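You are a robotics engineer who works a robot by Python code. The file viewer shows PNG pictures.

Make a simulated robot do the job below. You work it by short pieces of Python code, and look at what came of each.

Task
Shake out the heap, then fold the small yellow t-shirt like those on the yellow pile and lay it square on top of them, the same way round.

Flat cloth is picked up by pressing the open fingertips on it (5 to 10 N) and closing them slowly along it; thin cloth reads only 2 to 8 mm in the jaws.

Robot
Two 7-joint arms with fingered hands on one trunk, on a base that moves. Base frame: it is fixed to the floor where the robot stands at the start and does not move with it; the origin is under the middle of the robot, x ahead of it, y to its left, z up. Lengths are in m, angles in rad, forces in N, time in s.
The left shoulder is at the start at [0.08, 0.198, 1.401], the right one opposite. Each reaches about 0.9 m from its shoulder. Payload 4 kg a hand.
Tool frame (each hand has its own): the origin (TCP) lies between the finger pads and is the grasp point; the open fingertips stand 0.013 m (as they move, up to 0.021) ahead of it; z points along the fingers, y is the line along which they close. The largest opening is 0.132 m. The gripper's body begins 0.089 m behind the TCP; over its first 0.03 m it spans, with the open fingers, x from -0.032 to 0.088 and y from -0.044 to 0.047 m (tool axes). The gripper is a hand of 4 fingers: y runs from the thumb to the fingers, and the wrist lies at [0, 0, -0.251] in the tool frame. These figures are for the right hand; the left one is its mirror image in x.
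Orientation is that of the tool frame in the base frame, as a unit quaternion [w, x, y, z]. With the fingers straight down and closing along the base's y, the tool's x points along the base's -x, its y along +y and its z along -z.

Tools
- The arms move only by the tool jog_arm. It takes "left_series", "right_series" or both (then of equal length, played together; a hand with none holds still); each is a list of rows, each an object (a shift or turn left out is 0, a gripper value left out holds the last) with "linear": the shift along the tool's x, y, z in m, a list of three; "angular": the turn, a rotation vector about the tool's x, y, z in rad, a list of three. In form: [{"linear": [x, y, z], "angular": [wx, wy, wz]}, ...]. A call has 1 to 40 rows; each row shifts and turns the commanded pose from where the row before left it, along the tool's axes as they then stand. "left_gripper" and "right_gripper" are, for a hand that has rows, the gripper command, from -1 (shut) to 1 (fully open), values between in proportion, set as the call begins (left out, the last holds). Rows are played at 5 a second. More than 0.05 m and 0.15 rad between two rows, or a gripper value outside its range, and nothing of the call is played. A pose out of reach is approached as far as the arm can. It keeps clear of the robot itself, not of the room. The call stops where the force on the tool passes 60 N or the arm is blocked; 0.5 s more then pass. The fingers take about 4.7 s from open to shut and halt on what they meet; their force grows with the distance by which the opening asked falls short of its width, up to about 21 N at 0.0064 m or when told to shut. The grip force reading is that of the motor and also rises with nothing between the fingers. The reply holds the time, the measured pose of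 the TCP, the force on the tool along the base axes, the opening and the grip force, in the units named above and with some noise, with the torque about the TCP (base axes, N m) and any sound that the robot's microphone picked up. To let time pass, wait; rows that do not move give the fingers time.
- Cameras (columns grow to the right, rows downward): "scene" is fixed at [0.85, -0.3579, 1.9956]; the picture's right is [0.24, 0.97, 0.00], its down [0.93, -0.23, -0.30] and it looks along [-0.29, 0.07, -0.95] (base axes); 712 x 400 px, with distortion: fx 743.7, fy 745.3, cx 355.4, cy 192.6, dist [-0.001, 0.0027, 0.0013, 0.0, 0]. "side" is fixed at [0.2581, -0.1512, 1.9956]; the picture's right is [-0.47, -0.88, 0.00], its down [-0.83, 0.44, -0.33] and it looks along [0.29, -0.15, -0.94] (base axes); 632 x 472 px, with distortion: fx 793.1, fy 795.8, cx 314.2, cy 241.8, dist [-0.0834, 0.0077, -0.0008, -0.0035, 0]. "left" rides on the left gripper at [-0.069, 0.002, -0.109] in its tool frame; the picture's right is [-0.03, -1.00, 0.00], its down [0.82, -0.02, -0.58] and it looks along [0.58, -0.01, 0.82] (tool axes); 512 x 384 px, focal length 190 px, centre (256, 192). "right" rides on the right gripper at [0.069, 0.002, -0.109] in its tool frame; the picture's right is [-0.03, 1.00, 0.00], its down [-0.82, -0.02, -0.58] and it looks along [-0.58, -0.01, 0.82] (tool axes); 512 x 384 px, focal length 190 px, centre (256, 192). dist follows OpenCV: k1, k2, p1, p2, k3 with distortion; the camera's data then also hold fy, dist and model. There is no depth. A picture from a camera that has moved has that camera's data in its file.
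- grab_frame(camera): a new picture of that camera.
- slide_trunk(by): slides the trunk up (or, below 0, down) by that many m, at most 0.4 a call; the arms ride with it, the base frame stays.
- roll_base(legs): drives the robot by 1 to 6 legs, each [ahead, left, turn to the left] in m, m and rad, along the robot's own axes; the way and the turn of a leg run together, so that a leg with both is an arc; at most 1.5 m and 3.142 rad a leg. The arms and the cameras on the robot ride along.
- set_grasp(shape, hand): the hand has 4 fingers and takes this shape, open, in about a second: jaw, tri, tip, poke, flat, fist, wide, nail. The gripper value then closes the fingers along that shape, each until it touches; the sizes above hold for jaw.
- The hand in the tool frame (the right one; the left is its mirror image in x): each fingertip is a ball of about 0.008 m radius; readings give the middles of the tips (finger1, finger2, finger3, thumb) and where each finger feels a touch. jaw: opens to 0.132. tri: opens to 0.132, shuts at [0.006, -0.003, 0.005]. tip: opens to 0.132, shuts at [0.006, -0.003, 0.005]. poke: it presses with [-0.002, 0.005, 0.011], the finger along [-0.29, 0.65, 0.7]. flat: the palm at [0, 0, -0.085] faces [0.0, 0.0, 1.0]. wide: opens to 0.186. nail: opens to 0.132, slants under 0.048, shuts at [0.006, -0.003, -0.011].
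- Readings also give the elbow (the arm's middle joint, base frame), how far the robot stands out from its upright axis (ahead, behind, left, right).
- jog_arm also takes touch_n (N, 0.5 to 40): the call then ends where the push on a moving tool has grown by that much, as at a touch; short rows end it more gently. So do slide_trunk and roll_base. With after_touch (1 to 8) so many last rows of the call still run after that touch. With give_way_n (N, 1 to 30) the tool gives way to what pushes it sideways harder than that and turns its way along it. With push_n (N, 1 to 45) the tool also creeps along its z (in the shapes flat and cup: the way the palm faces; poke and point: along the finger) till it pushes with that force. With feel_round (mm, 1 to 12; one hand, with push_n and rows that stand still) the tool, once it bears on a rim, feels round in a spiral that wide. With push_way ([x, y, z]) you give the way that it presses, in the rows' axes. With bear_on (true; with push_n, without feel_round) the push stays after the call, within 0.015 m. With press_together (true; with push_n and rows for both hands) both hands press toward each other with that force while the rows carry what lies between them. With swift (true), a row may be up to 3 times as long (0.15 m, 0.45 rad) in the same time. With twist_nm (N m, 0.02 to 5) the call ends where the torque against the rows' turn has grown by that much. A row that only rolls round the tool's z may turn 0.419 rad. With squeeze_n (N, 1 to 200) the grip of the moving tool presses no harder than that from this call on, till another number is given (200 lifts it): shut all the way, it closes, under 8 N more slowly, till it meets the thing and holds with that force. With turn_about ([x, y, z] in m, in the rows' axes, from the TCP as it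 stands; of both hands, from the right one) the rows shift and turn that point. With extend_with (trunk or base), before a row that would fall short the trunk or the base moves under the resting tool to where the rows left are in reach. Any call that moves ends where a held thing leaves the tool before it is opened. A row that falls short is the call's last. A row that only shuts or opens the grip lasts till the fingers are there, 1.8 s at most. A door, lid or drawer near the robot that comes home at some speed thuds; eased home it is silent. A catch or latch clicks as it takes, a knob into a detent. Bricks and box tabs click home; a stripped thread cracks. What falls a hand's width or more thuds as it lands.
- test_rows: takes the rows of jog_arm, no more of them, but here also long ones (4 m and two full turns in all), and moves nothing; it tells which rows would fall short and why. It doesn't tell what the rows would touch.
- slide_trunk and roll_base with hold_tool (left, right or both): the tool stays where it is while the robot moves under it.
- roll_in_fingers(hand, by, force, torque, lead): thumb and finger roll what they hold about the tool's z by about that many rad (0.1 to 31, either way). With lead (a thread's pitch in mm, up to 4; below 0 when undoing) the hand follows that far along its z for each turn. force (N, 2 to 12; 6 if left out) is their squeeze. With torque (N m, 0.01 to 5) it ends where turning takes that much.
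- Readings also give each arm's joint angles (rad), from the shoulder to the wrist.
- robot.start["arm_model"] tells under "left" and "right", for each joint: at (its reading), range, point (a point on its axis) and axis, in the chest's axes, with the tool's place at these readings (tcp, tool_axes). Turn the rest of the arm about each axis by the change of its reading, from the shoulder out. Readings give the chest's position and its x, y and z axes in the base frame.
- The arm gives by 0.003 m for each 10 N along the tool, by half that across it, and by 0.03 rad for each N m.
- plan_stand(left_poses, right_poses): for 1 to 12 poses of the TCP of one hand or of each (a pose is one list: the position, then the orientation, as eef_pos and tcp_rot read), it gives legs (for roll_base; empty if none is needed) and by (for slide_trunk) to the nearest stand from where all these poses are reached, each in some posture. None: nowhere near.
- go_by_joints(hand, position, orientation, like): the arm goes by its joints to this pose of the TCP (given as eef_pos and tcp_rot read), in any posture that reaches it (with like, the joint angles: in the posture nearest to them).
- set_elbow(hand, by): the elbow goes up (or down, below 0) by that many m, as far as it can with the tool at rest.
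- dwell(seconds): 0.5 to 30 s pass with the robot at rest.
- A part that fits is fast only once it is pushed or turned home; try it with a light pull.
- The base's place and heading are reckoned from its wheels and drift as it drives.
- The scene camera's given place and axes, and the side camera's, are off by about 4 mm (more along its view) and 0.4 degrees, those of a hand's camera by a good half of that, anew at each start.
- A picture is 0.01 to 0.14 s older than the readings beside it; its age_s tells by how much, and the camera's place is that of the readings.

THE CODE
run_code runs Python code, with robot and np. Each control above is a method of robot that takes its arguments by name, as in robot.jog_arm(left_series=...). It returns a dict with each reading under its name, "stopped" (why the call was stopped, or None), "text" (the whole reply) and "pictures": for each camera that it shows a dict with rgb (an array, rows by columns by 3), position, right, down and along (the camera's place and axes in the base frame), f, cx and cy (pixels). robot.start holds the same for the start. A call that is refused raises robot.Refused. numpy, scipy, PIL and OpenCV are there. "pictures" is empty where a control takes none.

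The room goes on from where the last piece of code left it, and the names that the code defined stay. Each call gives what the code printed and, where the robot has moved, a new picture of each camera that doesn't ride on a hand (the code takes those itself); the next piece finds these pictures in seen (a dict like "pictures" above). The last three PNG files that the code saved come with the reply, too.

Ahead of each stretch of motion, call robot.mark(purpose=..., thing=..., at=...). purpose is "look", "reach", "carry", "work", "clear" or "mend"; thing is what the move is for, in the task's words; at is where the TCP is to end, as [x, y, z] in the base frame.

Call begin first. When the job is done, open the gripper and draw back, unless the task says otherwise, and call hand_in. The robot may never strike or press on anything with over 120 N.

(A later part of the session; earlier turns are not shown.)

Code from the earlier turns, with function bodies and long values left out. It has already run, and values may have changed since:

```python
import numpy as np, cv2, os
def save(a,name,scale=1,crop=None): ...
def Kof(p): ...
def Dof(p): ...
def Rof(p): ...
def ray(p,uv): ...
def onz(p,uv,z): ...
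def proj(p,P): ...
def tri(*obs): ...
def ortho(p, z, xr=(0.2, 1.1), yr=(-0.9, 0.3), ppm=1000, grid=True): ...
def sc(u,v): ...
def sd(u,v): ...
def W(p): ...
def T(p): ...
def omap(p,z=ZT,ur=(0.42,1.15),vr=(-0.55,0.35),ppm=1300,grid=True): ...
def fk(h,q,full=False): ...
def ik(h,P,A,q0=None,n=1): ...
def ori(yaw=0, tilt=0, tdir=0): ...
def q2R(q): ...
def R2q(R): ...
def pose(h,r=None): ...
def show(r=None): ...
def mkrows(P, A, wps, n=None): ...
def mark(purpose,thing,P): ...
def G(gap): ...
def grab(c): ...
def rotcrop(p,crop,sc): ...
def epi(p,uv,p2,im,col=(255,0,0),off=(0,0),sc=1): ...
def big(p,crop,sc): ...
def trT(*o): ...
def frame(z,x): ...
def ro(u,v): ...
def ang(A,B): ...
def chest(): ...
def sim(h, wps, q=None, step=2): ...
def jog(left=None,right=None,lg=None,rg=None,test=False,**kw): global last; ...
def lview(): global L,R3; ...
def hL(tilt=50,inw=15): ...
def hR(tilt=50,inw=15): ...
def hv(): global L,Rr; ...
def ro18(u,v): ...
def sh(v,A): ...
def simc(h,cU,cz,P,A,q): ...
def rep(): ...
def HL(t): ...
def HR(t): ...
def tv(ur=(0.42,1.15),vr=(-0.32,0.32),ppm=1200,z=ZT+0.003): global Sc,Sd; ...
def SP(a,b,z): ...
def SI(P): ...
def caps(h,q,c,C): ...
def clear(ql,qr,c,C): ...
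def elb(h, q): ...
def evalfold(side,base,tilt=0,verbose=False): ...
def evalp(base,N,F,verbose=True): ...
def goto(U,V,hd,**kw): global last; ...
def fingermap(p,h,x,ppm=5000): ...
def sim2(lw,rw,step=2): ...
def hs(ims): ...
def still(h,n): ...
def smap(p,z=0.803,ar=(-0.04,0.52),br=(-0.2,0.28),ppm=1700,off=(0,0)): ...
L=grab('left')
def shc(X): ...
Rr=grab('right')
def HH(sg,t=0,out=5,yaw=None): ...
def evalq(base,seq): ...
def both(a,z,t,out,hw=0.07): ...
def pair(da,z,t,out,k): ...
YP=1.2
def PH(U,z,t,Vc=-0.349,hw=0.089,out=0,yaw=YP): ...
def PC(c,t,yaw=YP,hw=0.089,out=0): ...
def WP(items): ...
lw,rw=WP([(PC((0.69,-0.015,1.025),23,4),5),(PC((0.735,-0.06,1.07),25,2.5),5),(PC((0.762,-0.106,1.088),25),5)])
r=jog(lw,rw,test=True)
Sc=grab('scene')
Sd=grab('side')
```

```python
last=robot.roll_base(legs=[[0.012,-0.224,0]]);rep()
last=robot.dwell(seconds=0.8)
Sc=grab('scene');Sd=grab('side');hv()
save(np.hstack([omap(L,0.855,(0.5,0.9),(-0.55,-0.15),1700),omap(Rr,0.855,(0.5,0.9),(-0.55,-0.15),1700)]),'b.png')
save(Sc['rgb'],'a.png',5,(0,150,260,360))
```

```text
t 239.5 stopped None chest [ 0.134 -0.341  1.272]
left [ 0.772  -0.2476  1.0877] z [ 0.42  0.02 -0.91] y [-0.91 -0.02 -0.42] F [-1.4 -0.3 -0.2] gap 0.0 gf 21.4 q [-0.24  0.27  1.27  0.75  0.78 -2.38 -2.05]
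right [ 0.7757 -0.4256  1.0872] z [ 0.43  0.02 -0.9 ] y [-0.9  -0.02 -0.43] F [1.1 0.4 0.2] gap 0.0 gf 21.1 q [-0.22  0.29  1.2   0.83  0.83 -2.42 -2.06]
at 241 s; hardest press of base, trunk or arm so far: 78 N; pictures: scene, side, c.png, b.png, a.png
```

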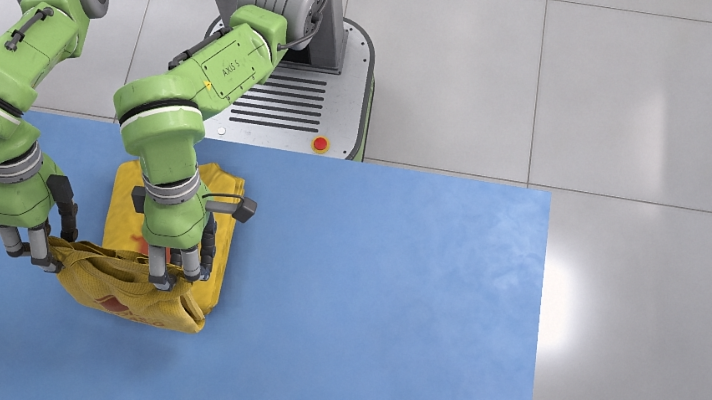

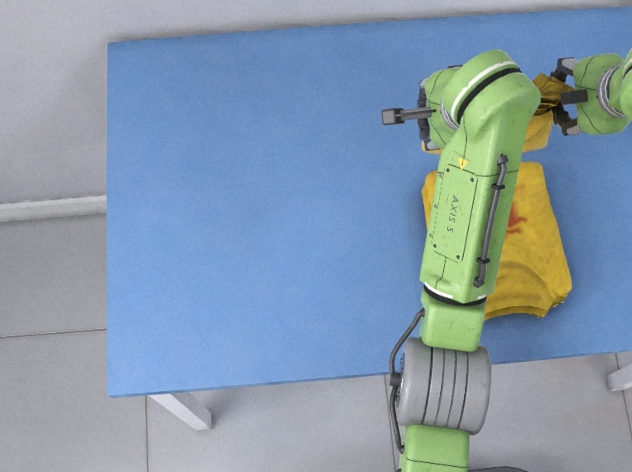

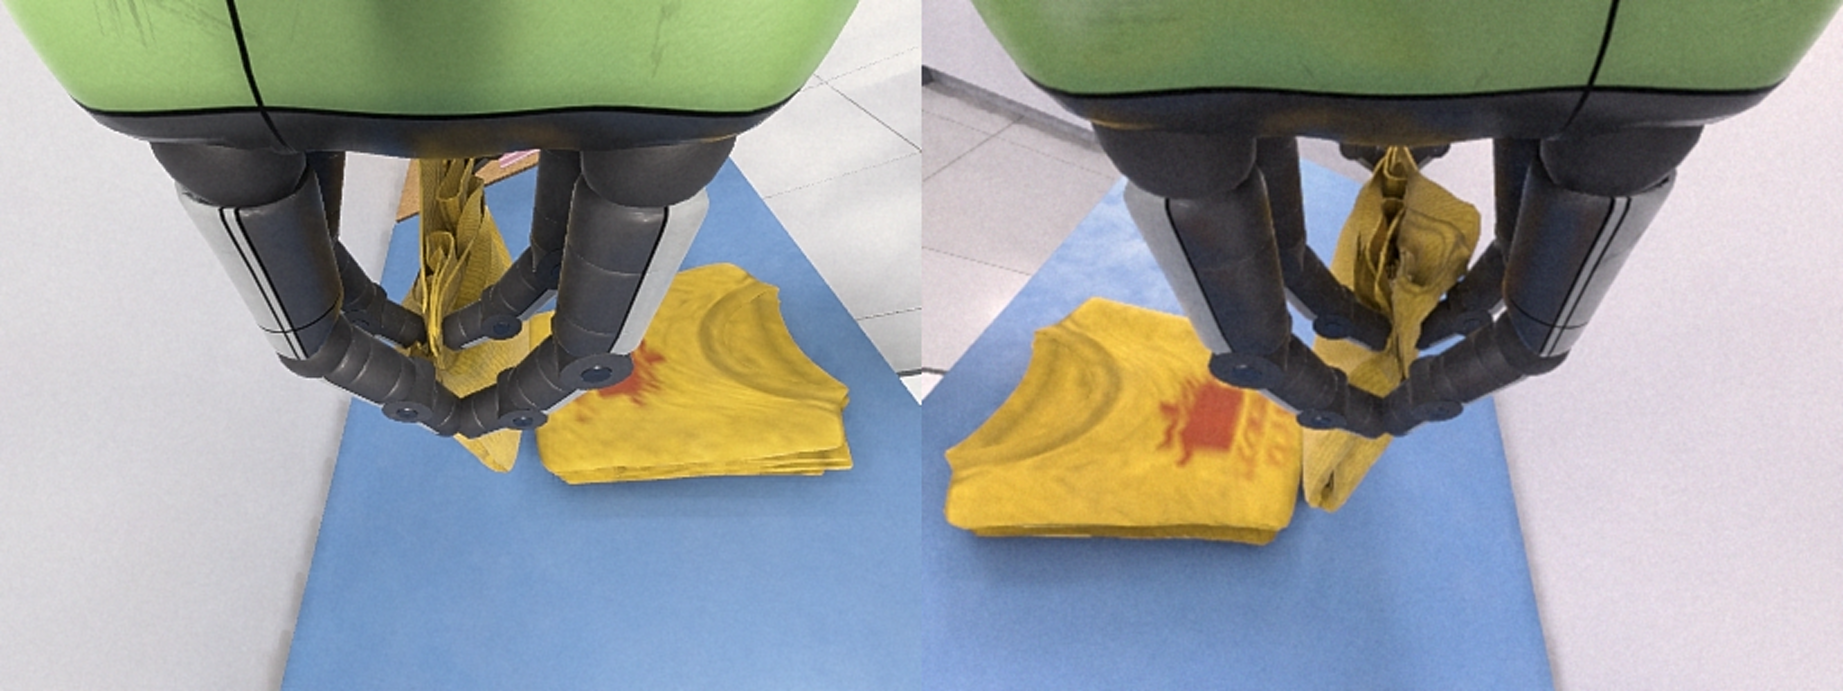

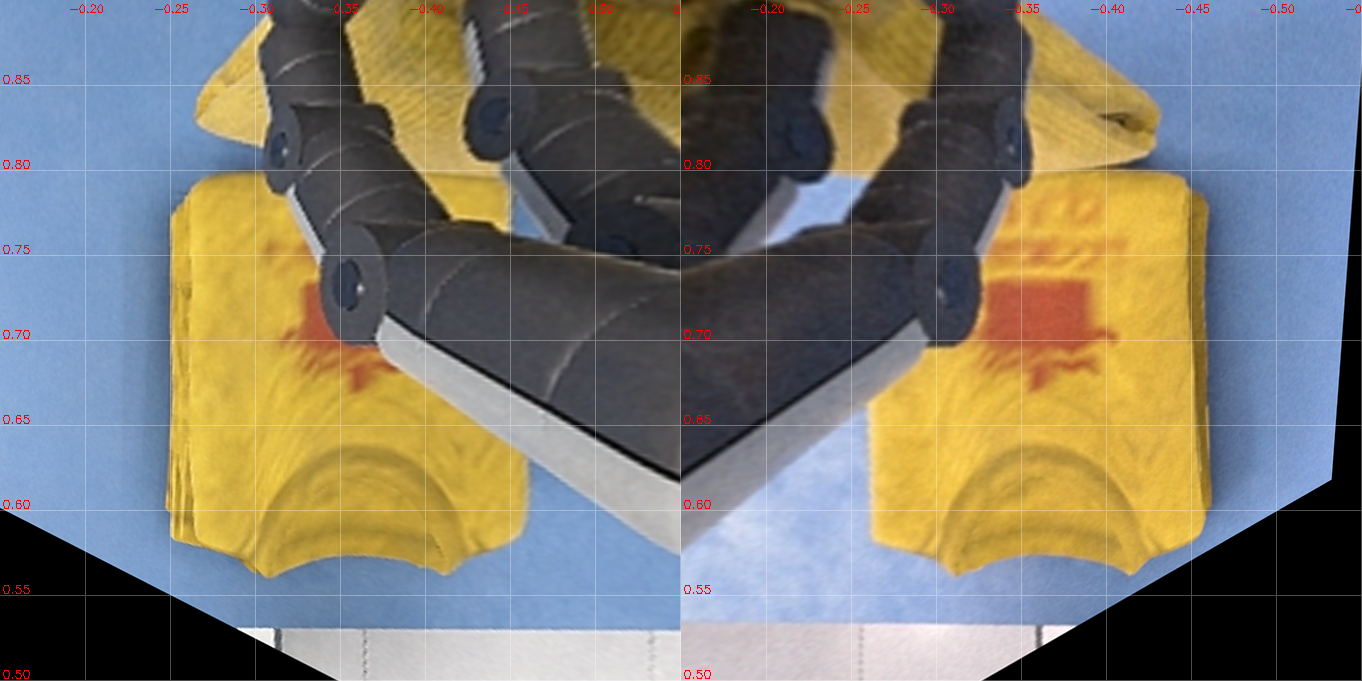

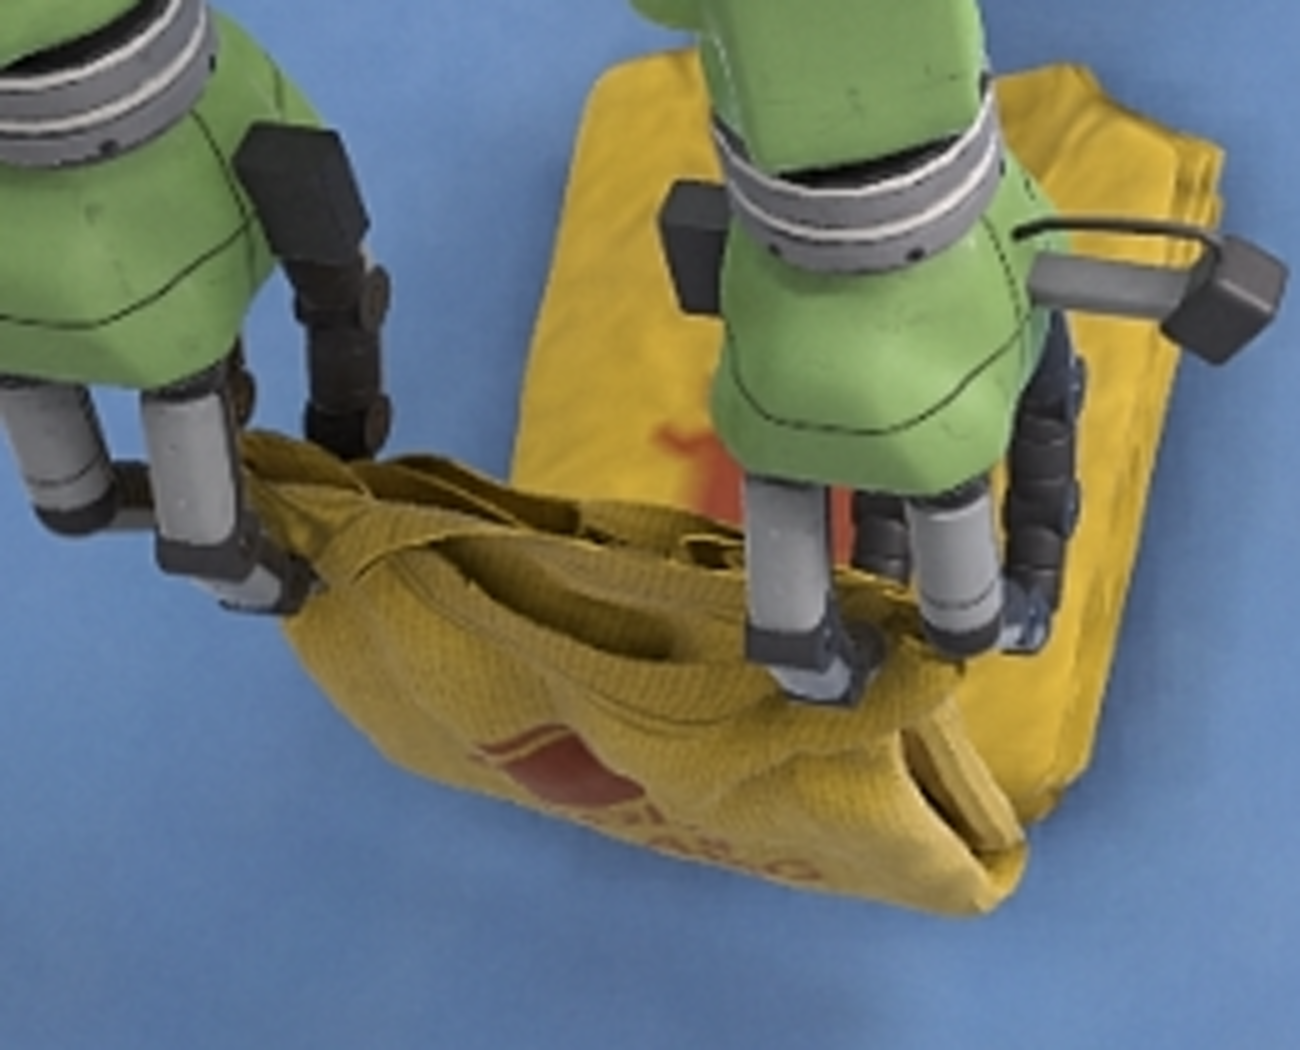

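```python
mark('carry','small yellow t-shirt',(0.612,-0.358,0.888))
lw,rw=WP([(PC((0.764,-0.346,1.052),25),4),(PC((0.715,-0.349,1.026),26),4),(PC((0.668,-0.353,0.983),28),5),(PC((0.636,-0.357,0.933),30),5),(PC((0.622,-0.358,0.902),30),3)])
sim2(lw,rw);r=jog(lw,rw,test=True)
if 'every row is in reach' in r['text']:
    jog(lw,rw)
    Sc=grab('scene');Sd=grab('side');hv()
    save(np.hstack([omap(p,0.87,(0.5,0.86),(-0.52,-0.18),2000) for p in (Sc,Sd)]),'b.png')
    save(Sc['rgb'],'a.png',5,(20,130,280,340))
```

```text
clear 0.058 zmin 1.03 | l e0.000 [-0.28  0.19  1.24  0.83  0.72 -2.3  -2.07] el[0.11 0.19] r0.00 m0.010 | r e0.000 [-0.2   0.19  1.18  0.92  0.8  -2.36 -2.11] el[0.11 0.19] r0.00 m0.010
clear 0.058 zmin 1.00 | l e0.000 [-0.32 -0.09  1.33  1.03  0.7  -2.32 -2.03] el[0.06 0.2 ] r0.00 m0.014 | r e0.000 [-0.22 -0.08  1.26  1.13  0.8  -2.37 -2.09] el[0.06 0.2 ] r0.00 m0.014
clear 0.058 zmin 0.96 | l e0.000 [-0.37 -0.35  1.3   1.29  0.6  -2.22 -2.05] el[0.02 0.22] r0.01 m0.013 | r e0.000 [-0.24 -0.34  1.21  1.41  0.71 -2.27 -2.14] el[0.02 0.21] r0.01 m0.013
clear 0.058 zmin 0.93 | l e0.000 [-0.43 -0.51  1.18  1.47  0.46 -2.04 -2.09] el[0.   0.23] r0.01 m0.012 | r e0.000 [-0.26 -0.5   1.08  1.61  0.57 -2.07 -2.24] el[0.   0.22] r0.01 m0.012
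clear 0.058 zmin 0.92 | l e0.000 [-0.45 -0.56  1.12  1.51  0.4  -1.94 -2.11] el[-0.    0.24] r0.00 m0.011 | r e0.000 [-0.27 -0.55  1.    1.66  0.51 -1.96 -2.28] el[-0.01  0.22] r0.00 m0.011
every row is in reach
t 246.6 stopped None chest [ 0.131 -0.337  1.272]
left [ 0.6193 -0.27    0.9014] z [ 0.5   0.01 -0.87] y [-0.87 -0.02 -0.5 ] F [-1.  -0.1 -0.1] gap 0.0 gf 21.1 q [-0.44 -0.58  1.15  1.49  0.4  -1.92 -2.11]
right [ 0.6234 -0.4475  0.9025] z [ 0.5   0.01 -0.87] y [-0.87 -0.02 -0.5 ] F [-0.  -0.4  1. ] gap 0.0 gf 20.9 q [-0.28 -0.57  1.03  1.64  0.5  -1.95 -2.28]
at 247 s; hardest press of base, trunk or arm so far: 78 N; pictures: scene, side, c.png, b.png, a.png
```

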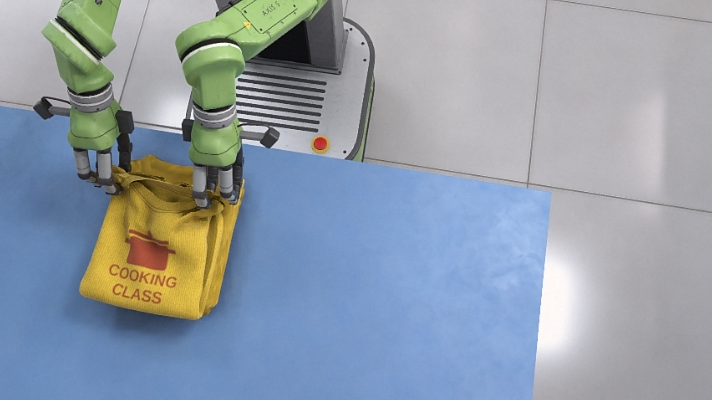

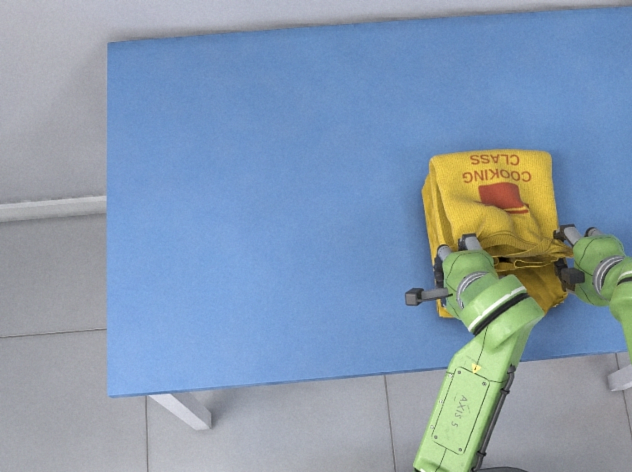

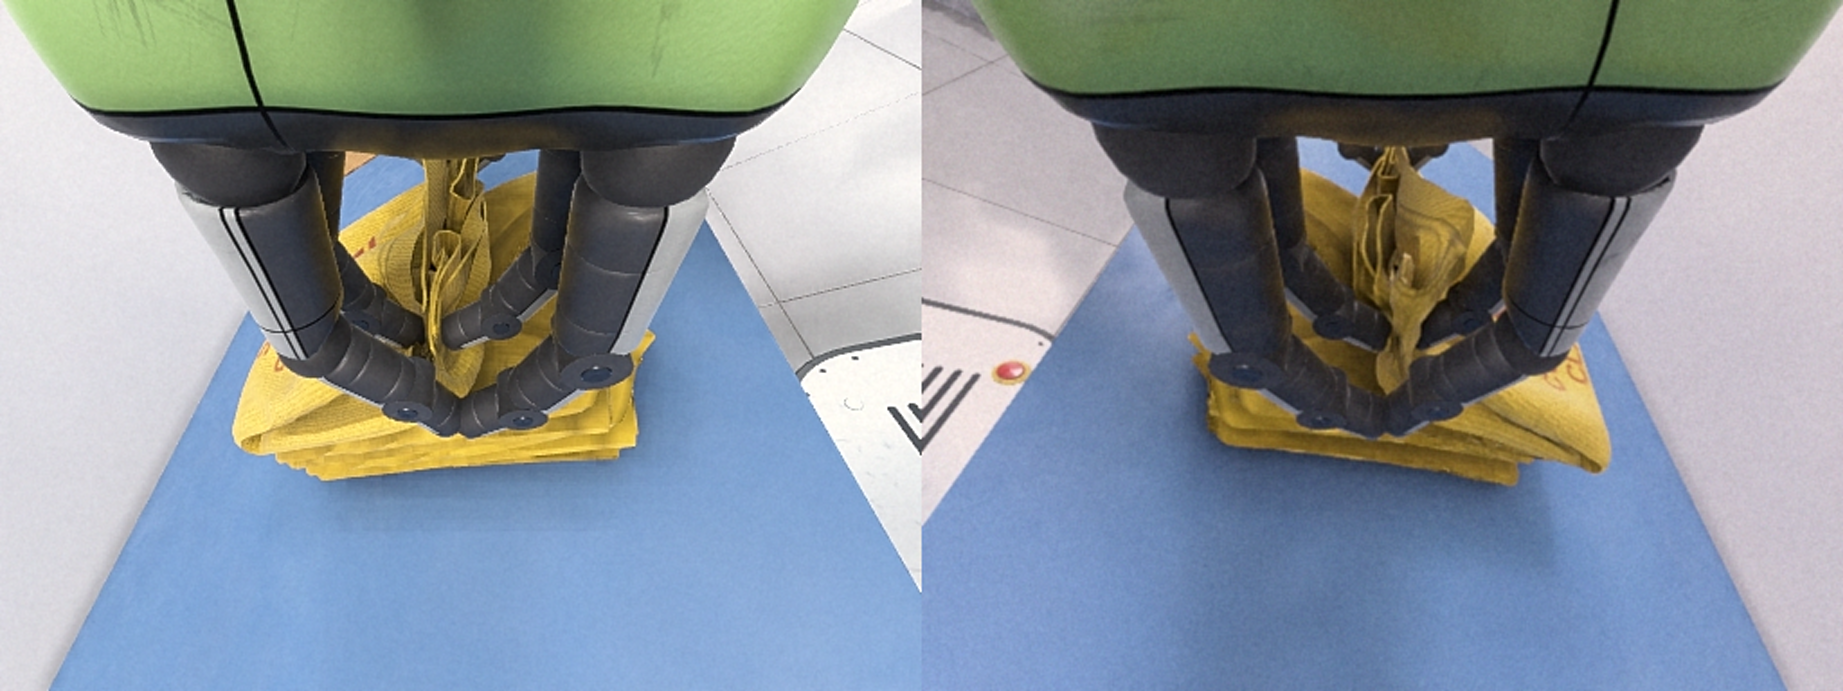

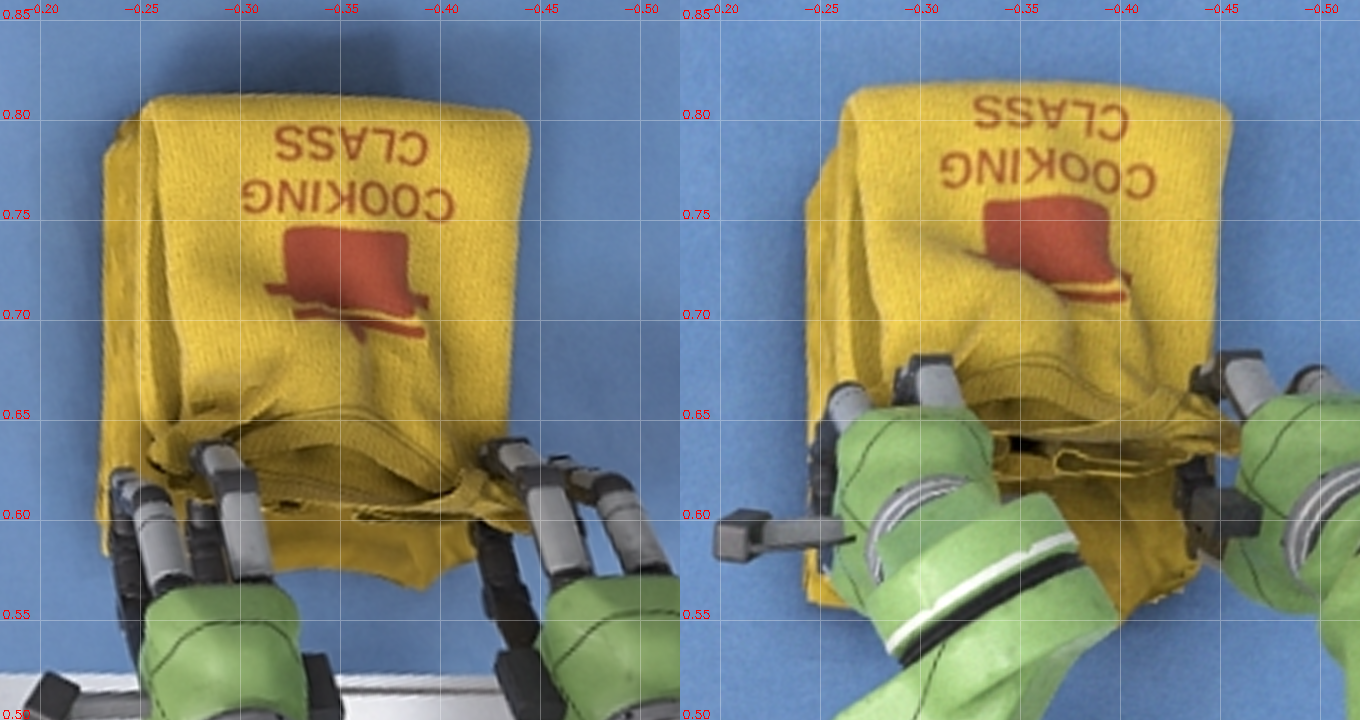

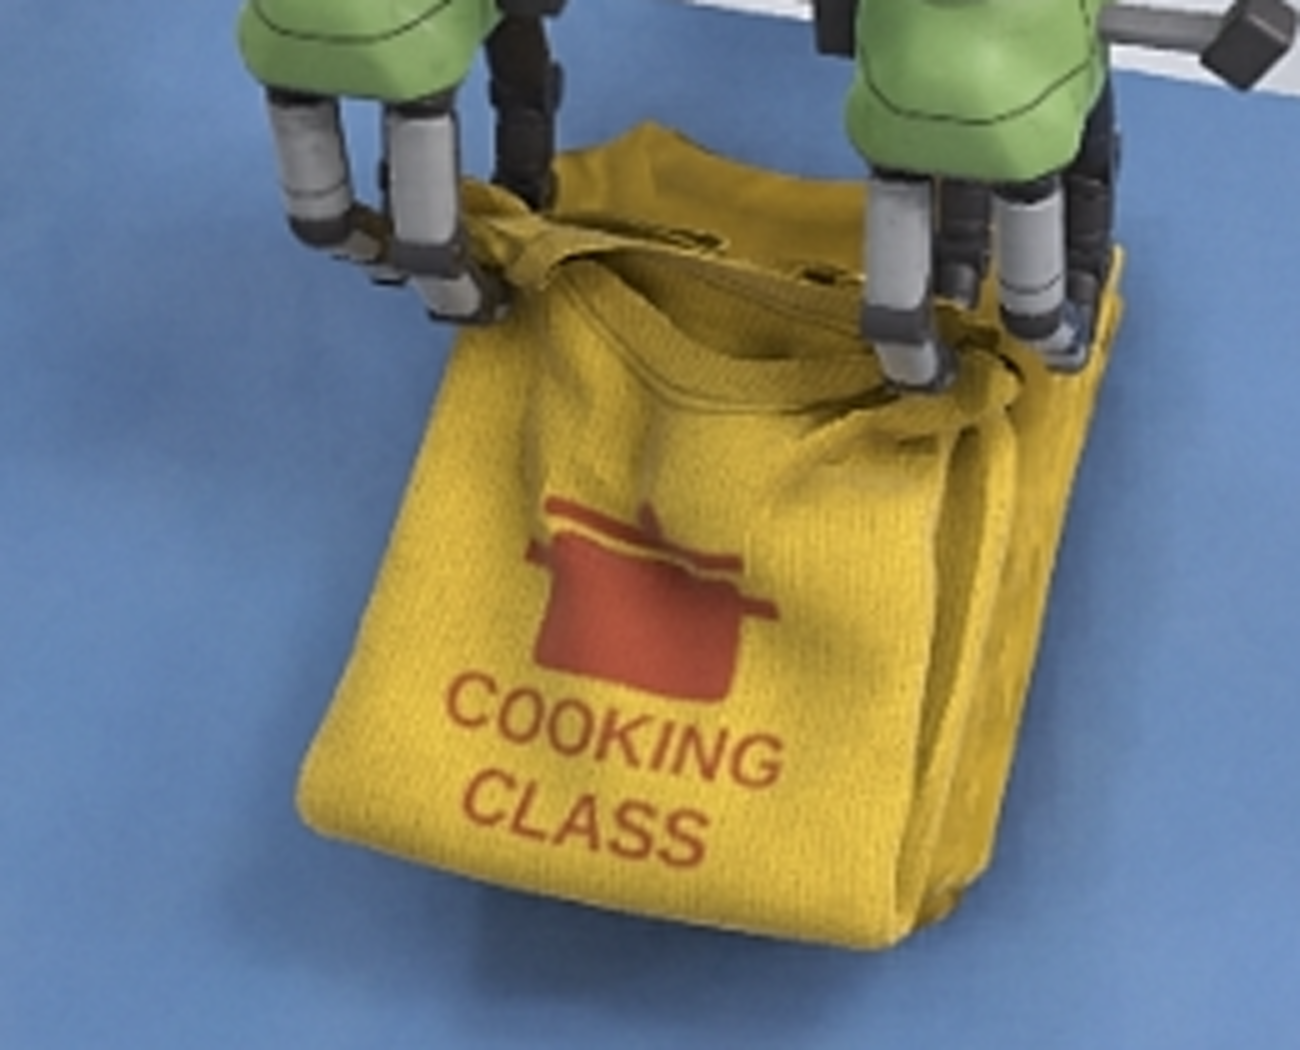

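```python
lw,rw=WP([(PC((0.611,-0.356,0.893),30,3.2,0.0895),3),(PC((0.605,-0.355,0.884),30,3.8,0.090),3)])
sim2(lw,rw)
jog(lw,rw)
Sc=grab('scene');Sd=grab('side');hv()
def pm(z=0.87,ppm=2000):
    ims=[]
    for p,dv in ((Sc,0.0),(Sd,-0.012)):
        im=np.ascontiguousarray(omap(p,z,(0.5,0.86),(-0.52,-0.18),ppm))
        pts=np.array([(0.797,-0.25),(0.80,-0.34),(0.796,-0.428),(0.785,-0.433),(0.587,-0.442),(0.56,-0.396),(0.572,-0.343),(0.558,-0.288),(0.58,-0.25),(0.785,-0.246)])+[0,dv]
        px=np.stack([(-0.18-pts[:,1])*ppm,(0.86-pts[:,0])*ppm],1).astype(np.int32)
        cv2.polylines(im,[px],True,(255,0,255),1);ims.append(im)
    save(np.hstack(ims),'b.png')
pm()
```

```text
clear 0.059 zmin 0.92 | l e0.000 [-0.47 -0.62  1.13  1.52  0.36 -1.91 -2.07] el[-0.01  0.24] r0.01 m0.005 | r e0.000 [-0.27 -0.59  1.    1.66  0.5  -1.91 -2.33] el[-0.01  0.22] r0.01 m0.004
clear 0.060 zmin 0.92 | l e0.000 [-0.48 -0.64  1.12  1.54  0.34 -1.88 -2.06] el[-0.01  0.25] r0.00 m0.004 | r e0.000 [-0.27 -0.6   0.98  1.68  0.49 -1.87 -2.35] el[-0.01  0.22] r0.00 m0.003
t 250.9 stopped None chest [ 0.131 -0.337  1.272]
left [ 0.5998 -0.2654  0.8843] z [ 0.5   0.03 -0.87] y [-0.86 -0.05 -0.5 ] F [-0.3 -0.1 -0.2] gap 0.0 gf 20.9 q [-0.48 -0.65  1.12  1.55  0.34 -1.88 -2.07]
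right [ 0.611  -0.4453  0.8837] z [ 0.49  0.04 -0.87] y [-0.87 -0.06 -0.49] F [ 0.7 -0.9  1.8] gap 0.0 gf 21.3 q [-0.28 -0.61  0.99  1.68  0.5  -1.88 -2.35]
at 252 s; hardest press of base, trunk or arm so far: 78 N; pictures: scene, side, c.png, b.png
```

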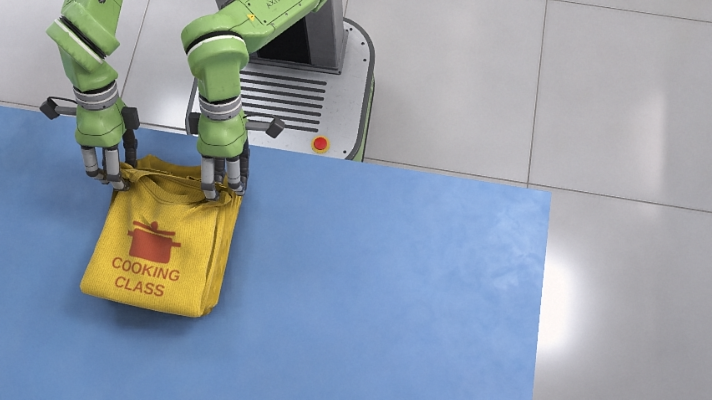

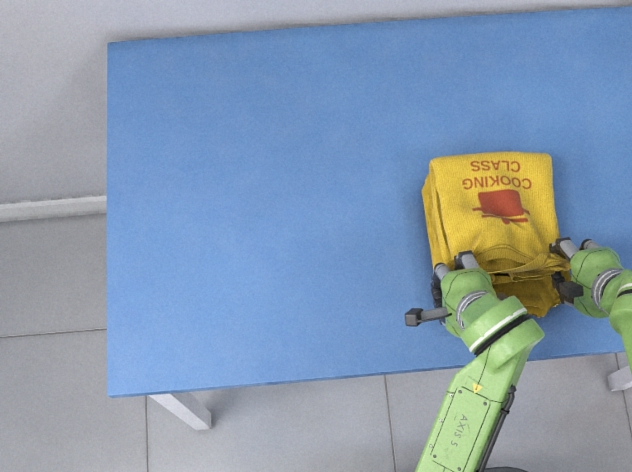

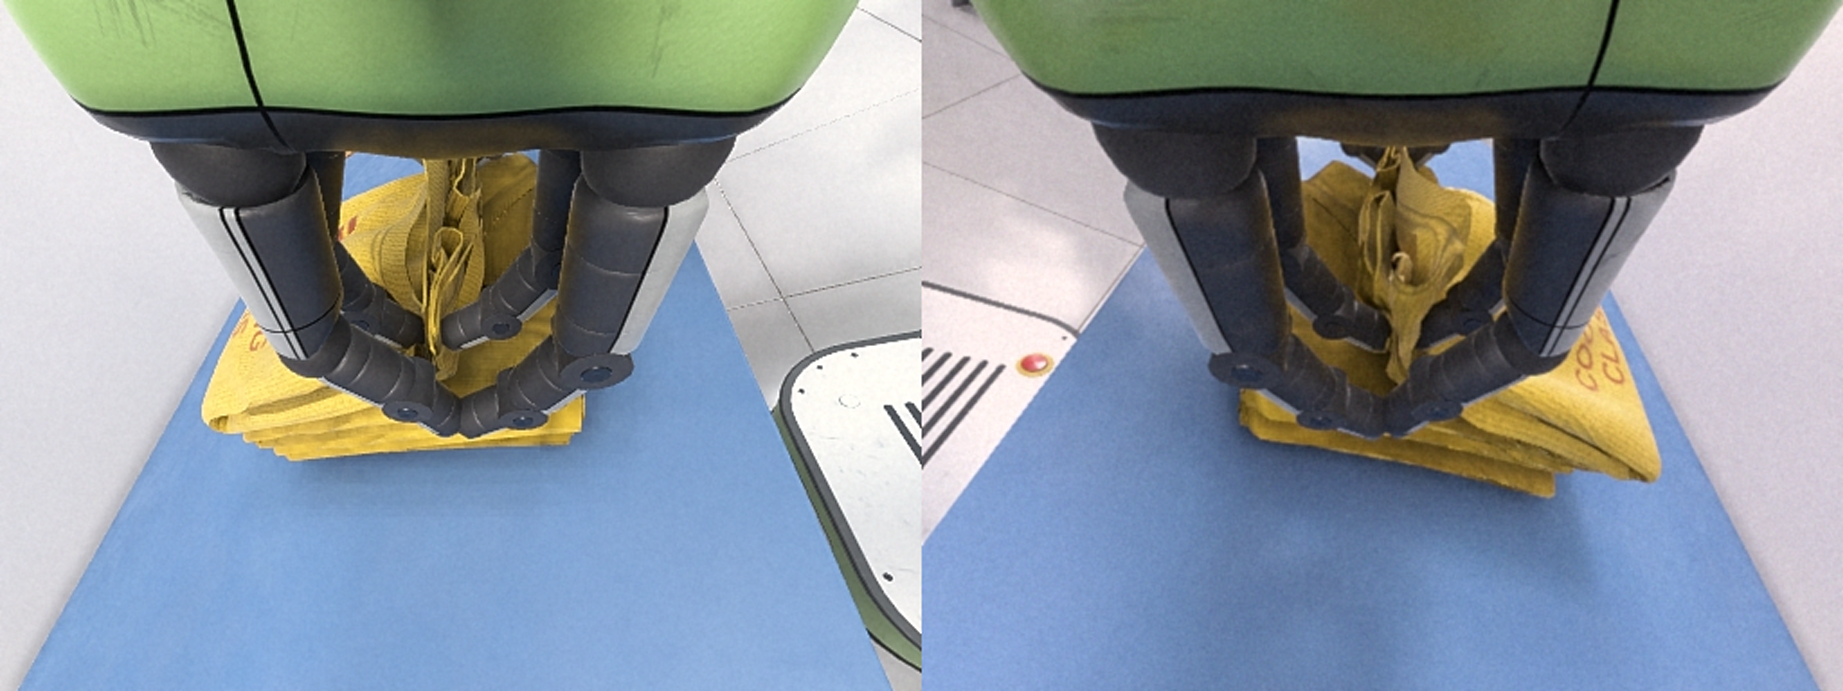

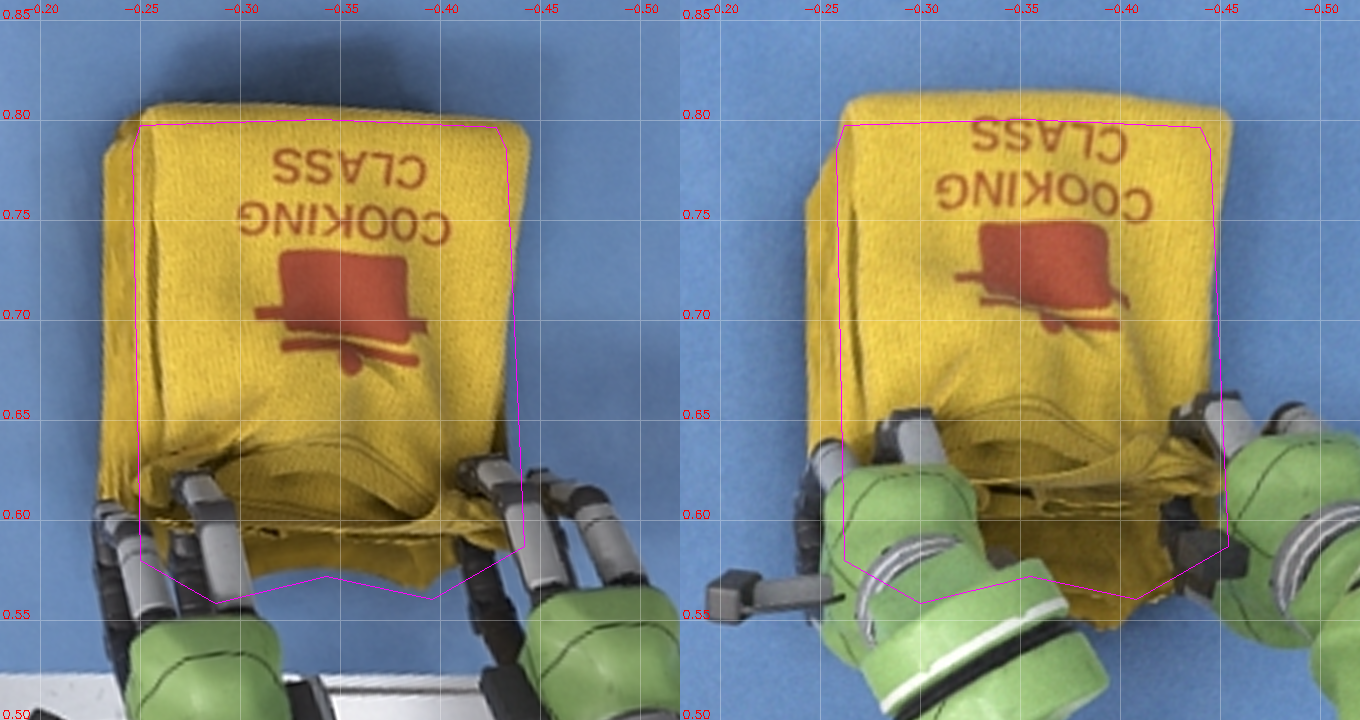

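```python
lw,rw=WP([(PC((0.599,-0.359,0.883),30,4.8,0.090),3)])
l2,r2=WP([(PC((0.599,-0.359,0.883),30,4.8,0.090),1),(PC((0.574,-0.360,0.882),26,4.0,0.090),7),(PC((0.573,-0.360,0.882),26,4.0,0.090),1)])
sim2(lw+l2,rw+r2)
jog(lw,rw)
mark('clear','small yellow t-shirt',(0.573,-0.36,0.882))
jog(l2,r2,lg=G(0.042),rg=G(0.042))
Sc=grab('scene');Sd=grab('side');hv();pm()
save(np.hstack([L['rgb'][::-1,::-1][70:290,110:370],Rr['rgb'][::-1,::-1][70:290,140:400]]),'c.png',3.5)
```

```text
clear 0.060 zmin 0.92 | l e0.000 [-0.51 -0.66  1.12  1.55  0.33 -1.89 -2.01] el[-0.01  0.25] r0.01 m0.003 | r e0.000 [-0.26 -0.62  0.98  1.7   0.5  -1.86 -2.39] el[-0.02  0.22] r0.01 m0.002
clear 0.060 zmin 0.92 | l e0.000 [-0.51 -0.66  1.12  1.55  0.33 -1.89 -2.01] el[-0.01  0.25] r0.00 m0.000 | r e0.000 [-0.26 -0.62  0.98  1.7   0.5  -1.86 -2.39] el[-0.02  0.22] r0.00 m0.000
clear 0.060 zmin 0.92 | l e0.000 [-0.52 -0.71  1.17  1.56  0.41 -1.99 -1.97] el[-0.02  0.25] r0.01 m0.003 | r e0.000 [-0.27 -0.69  1.03  1.71  0.56 -1.97 -2.31] el[-0.02  0.22] r0.01 m0.004
clear 0.060 zmin 0.92 | l e0.000 [-0.52 -0.72  1.17  1.56  0.41 -1.99 -1.97] el[-0.02  0.25] r0.00 m0.001 | r e0.000 [-0.27 -0.69  1.03  1.72  0.56 -1.97 -2.31] el[-0.02  0.22] r0.00 m0.001
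t 255.4 stopped None chest [ 0.131 -0.337  1.272]
left [ 0.5912 -0.269   0.8838] z [ 0.5   0.04 -0.87] y [-0.86 -0.07 -0.5 ] F [-1.4 -1.5 -0.9] gap 0.0 gf 21.0 q [-0.51 -0.67  1.12  1.56  0.33 -1.9  -2.01]
right [ 0.6064 -0.4485  0.8828] z [ 0.5   0.04 -0.86] y [-0.86 -0.07 -0.5 ] F [ 0.4 -0.1  1.1] gap 0.0 gf 20.7 q [-0.26 -0.63  0.98  1.71  0.5  -1.86 -2.38]
t 257.8 stopped None chest [ 0.131 -0.337  1.272]
left [ 0.567  -0.2704  0.8814] z [ 0.44  0.03 -0.9 ] y [-0.89 -0.06 -0.44] F [-0.8  0.   0.4] gap 0.0414 gf 0.2 q [-0.52 -0.73  1.17  1.57  0.4  -1.98 -1.97]
right [ 0.5792 -0.4497  0.8822] z [ 0.44  0.03 -0.9 ] y [-0.9  -0.06 -0.44] F [ 3.3 -1.9 -0.1] gap 0.043 gf 0.1 q [-0.28 -0.7   1.03  1.73  0.55 -1.97 -2.3 ]
at 258 s; hardest press of base, trunk or arm so far: 78 N; pictures: scene, side, b.png, c.png
```

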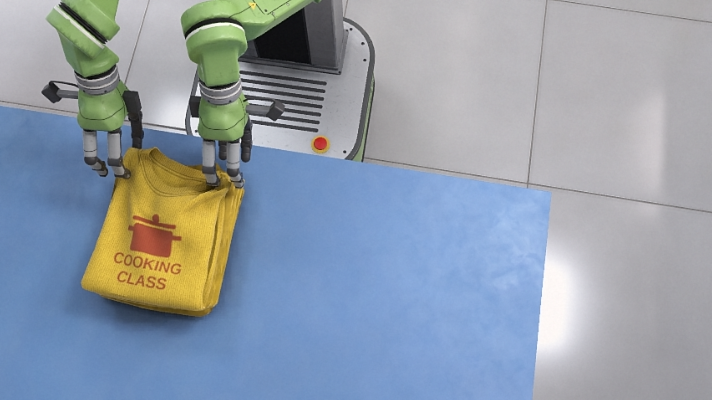

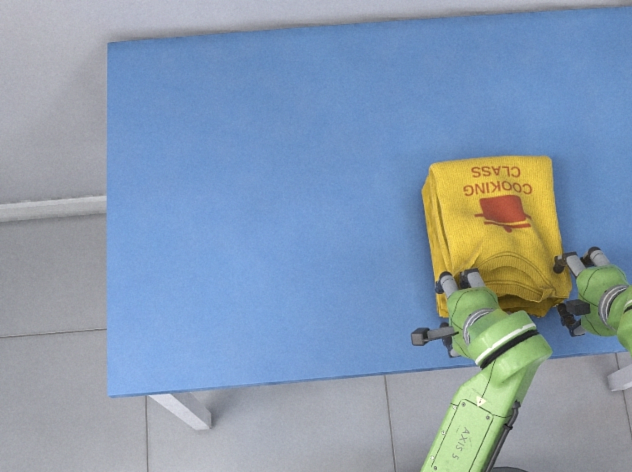

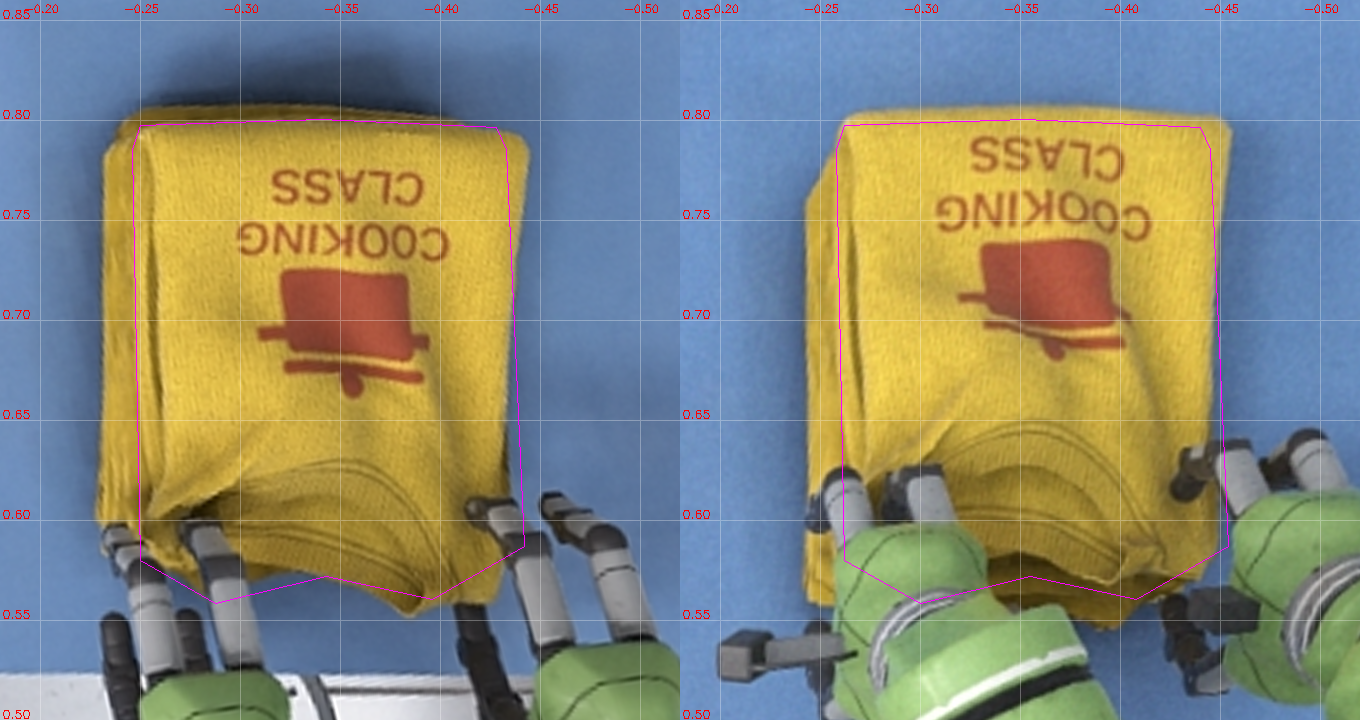

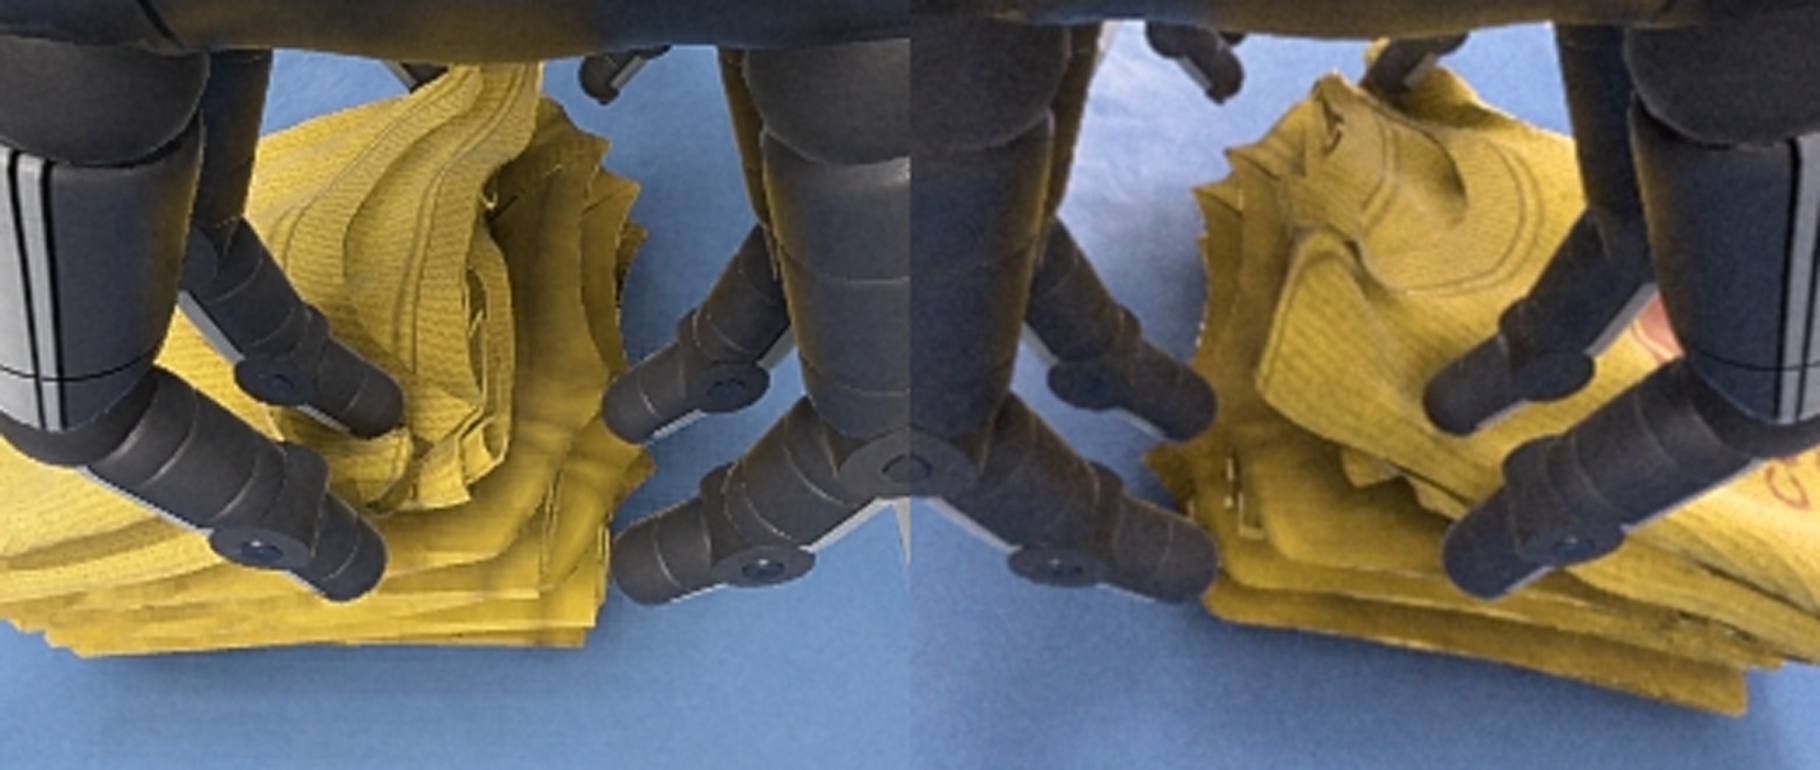

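```python
def avg(c,n=4):
    ps=[grab(c) for i in range(n)];p=dict(ps[0]);p['rgb']=np.mean([q['rgb'].astype(np.float32) for q in ps],0).round().astype(np.uint8);return p
Sc=avg('scene');Sd=avg('side');L=avg('left');Rr=avg('right')
save(Sc['rgb'],'a.png',7,(70,120,270,330))
save(L['rgb'][::-1,::-1],'b.png',5,(0,70,340,290))
save(Rr['rgb'][::-1,::-1],'c.png',5,(170,70,512,300))
```

```text
at 258 s; hardest press of base, trunk or arm so far: 78 N; pictures: a.png, b.png, c.png
```

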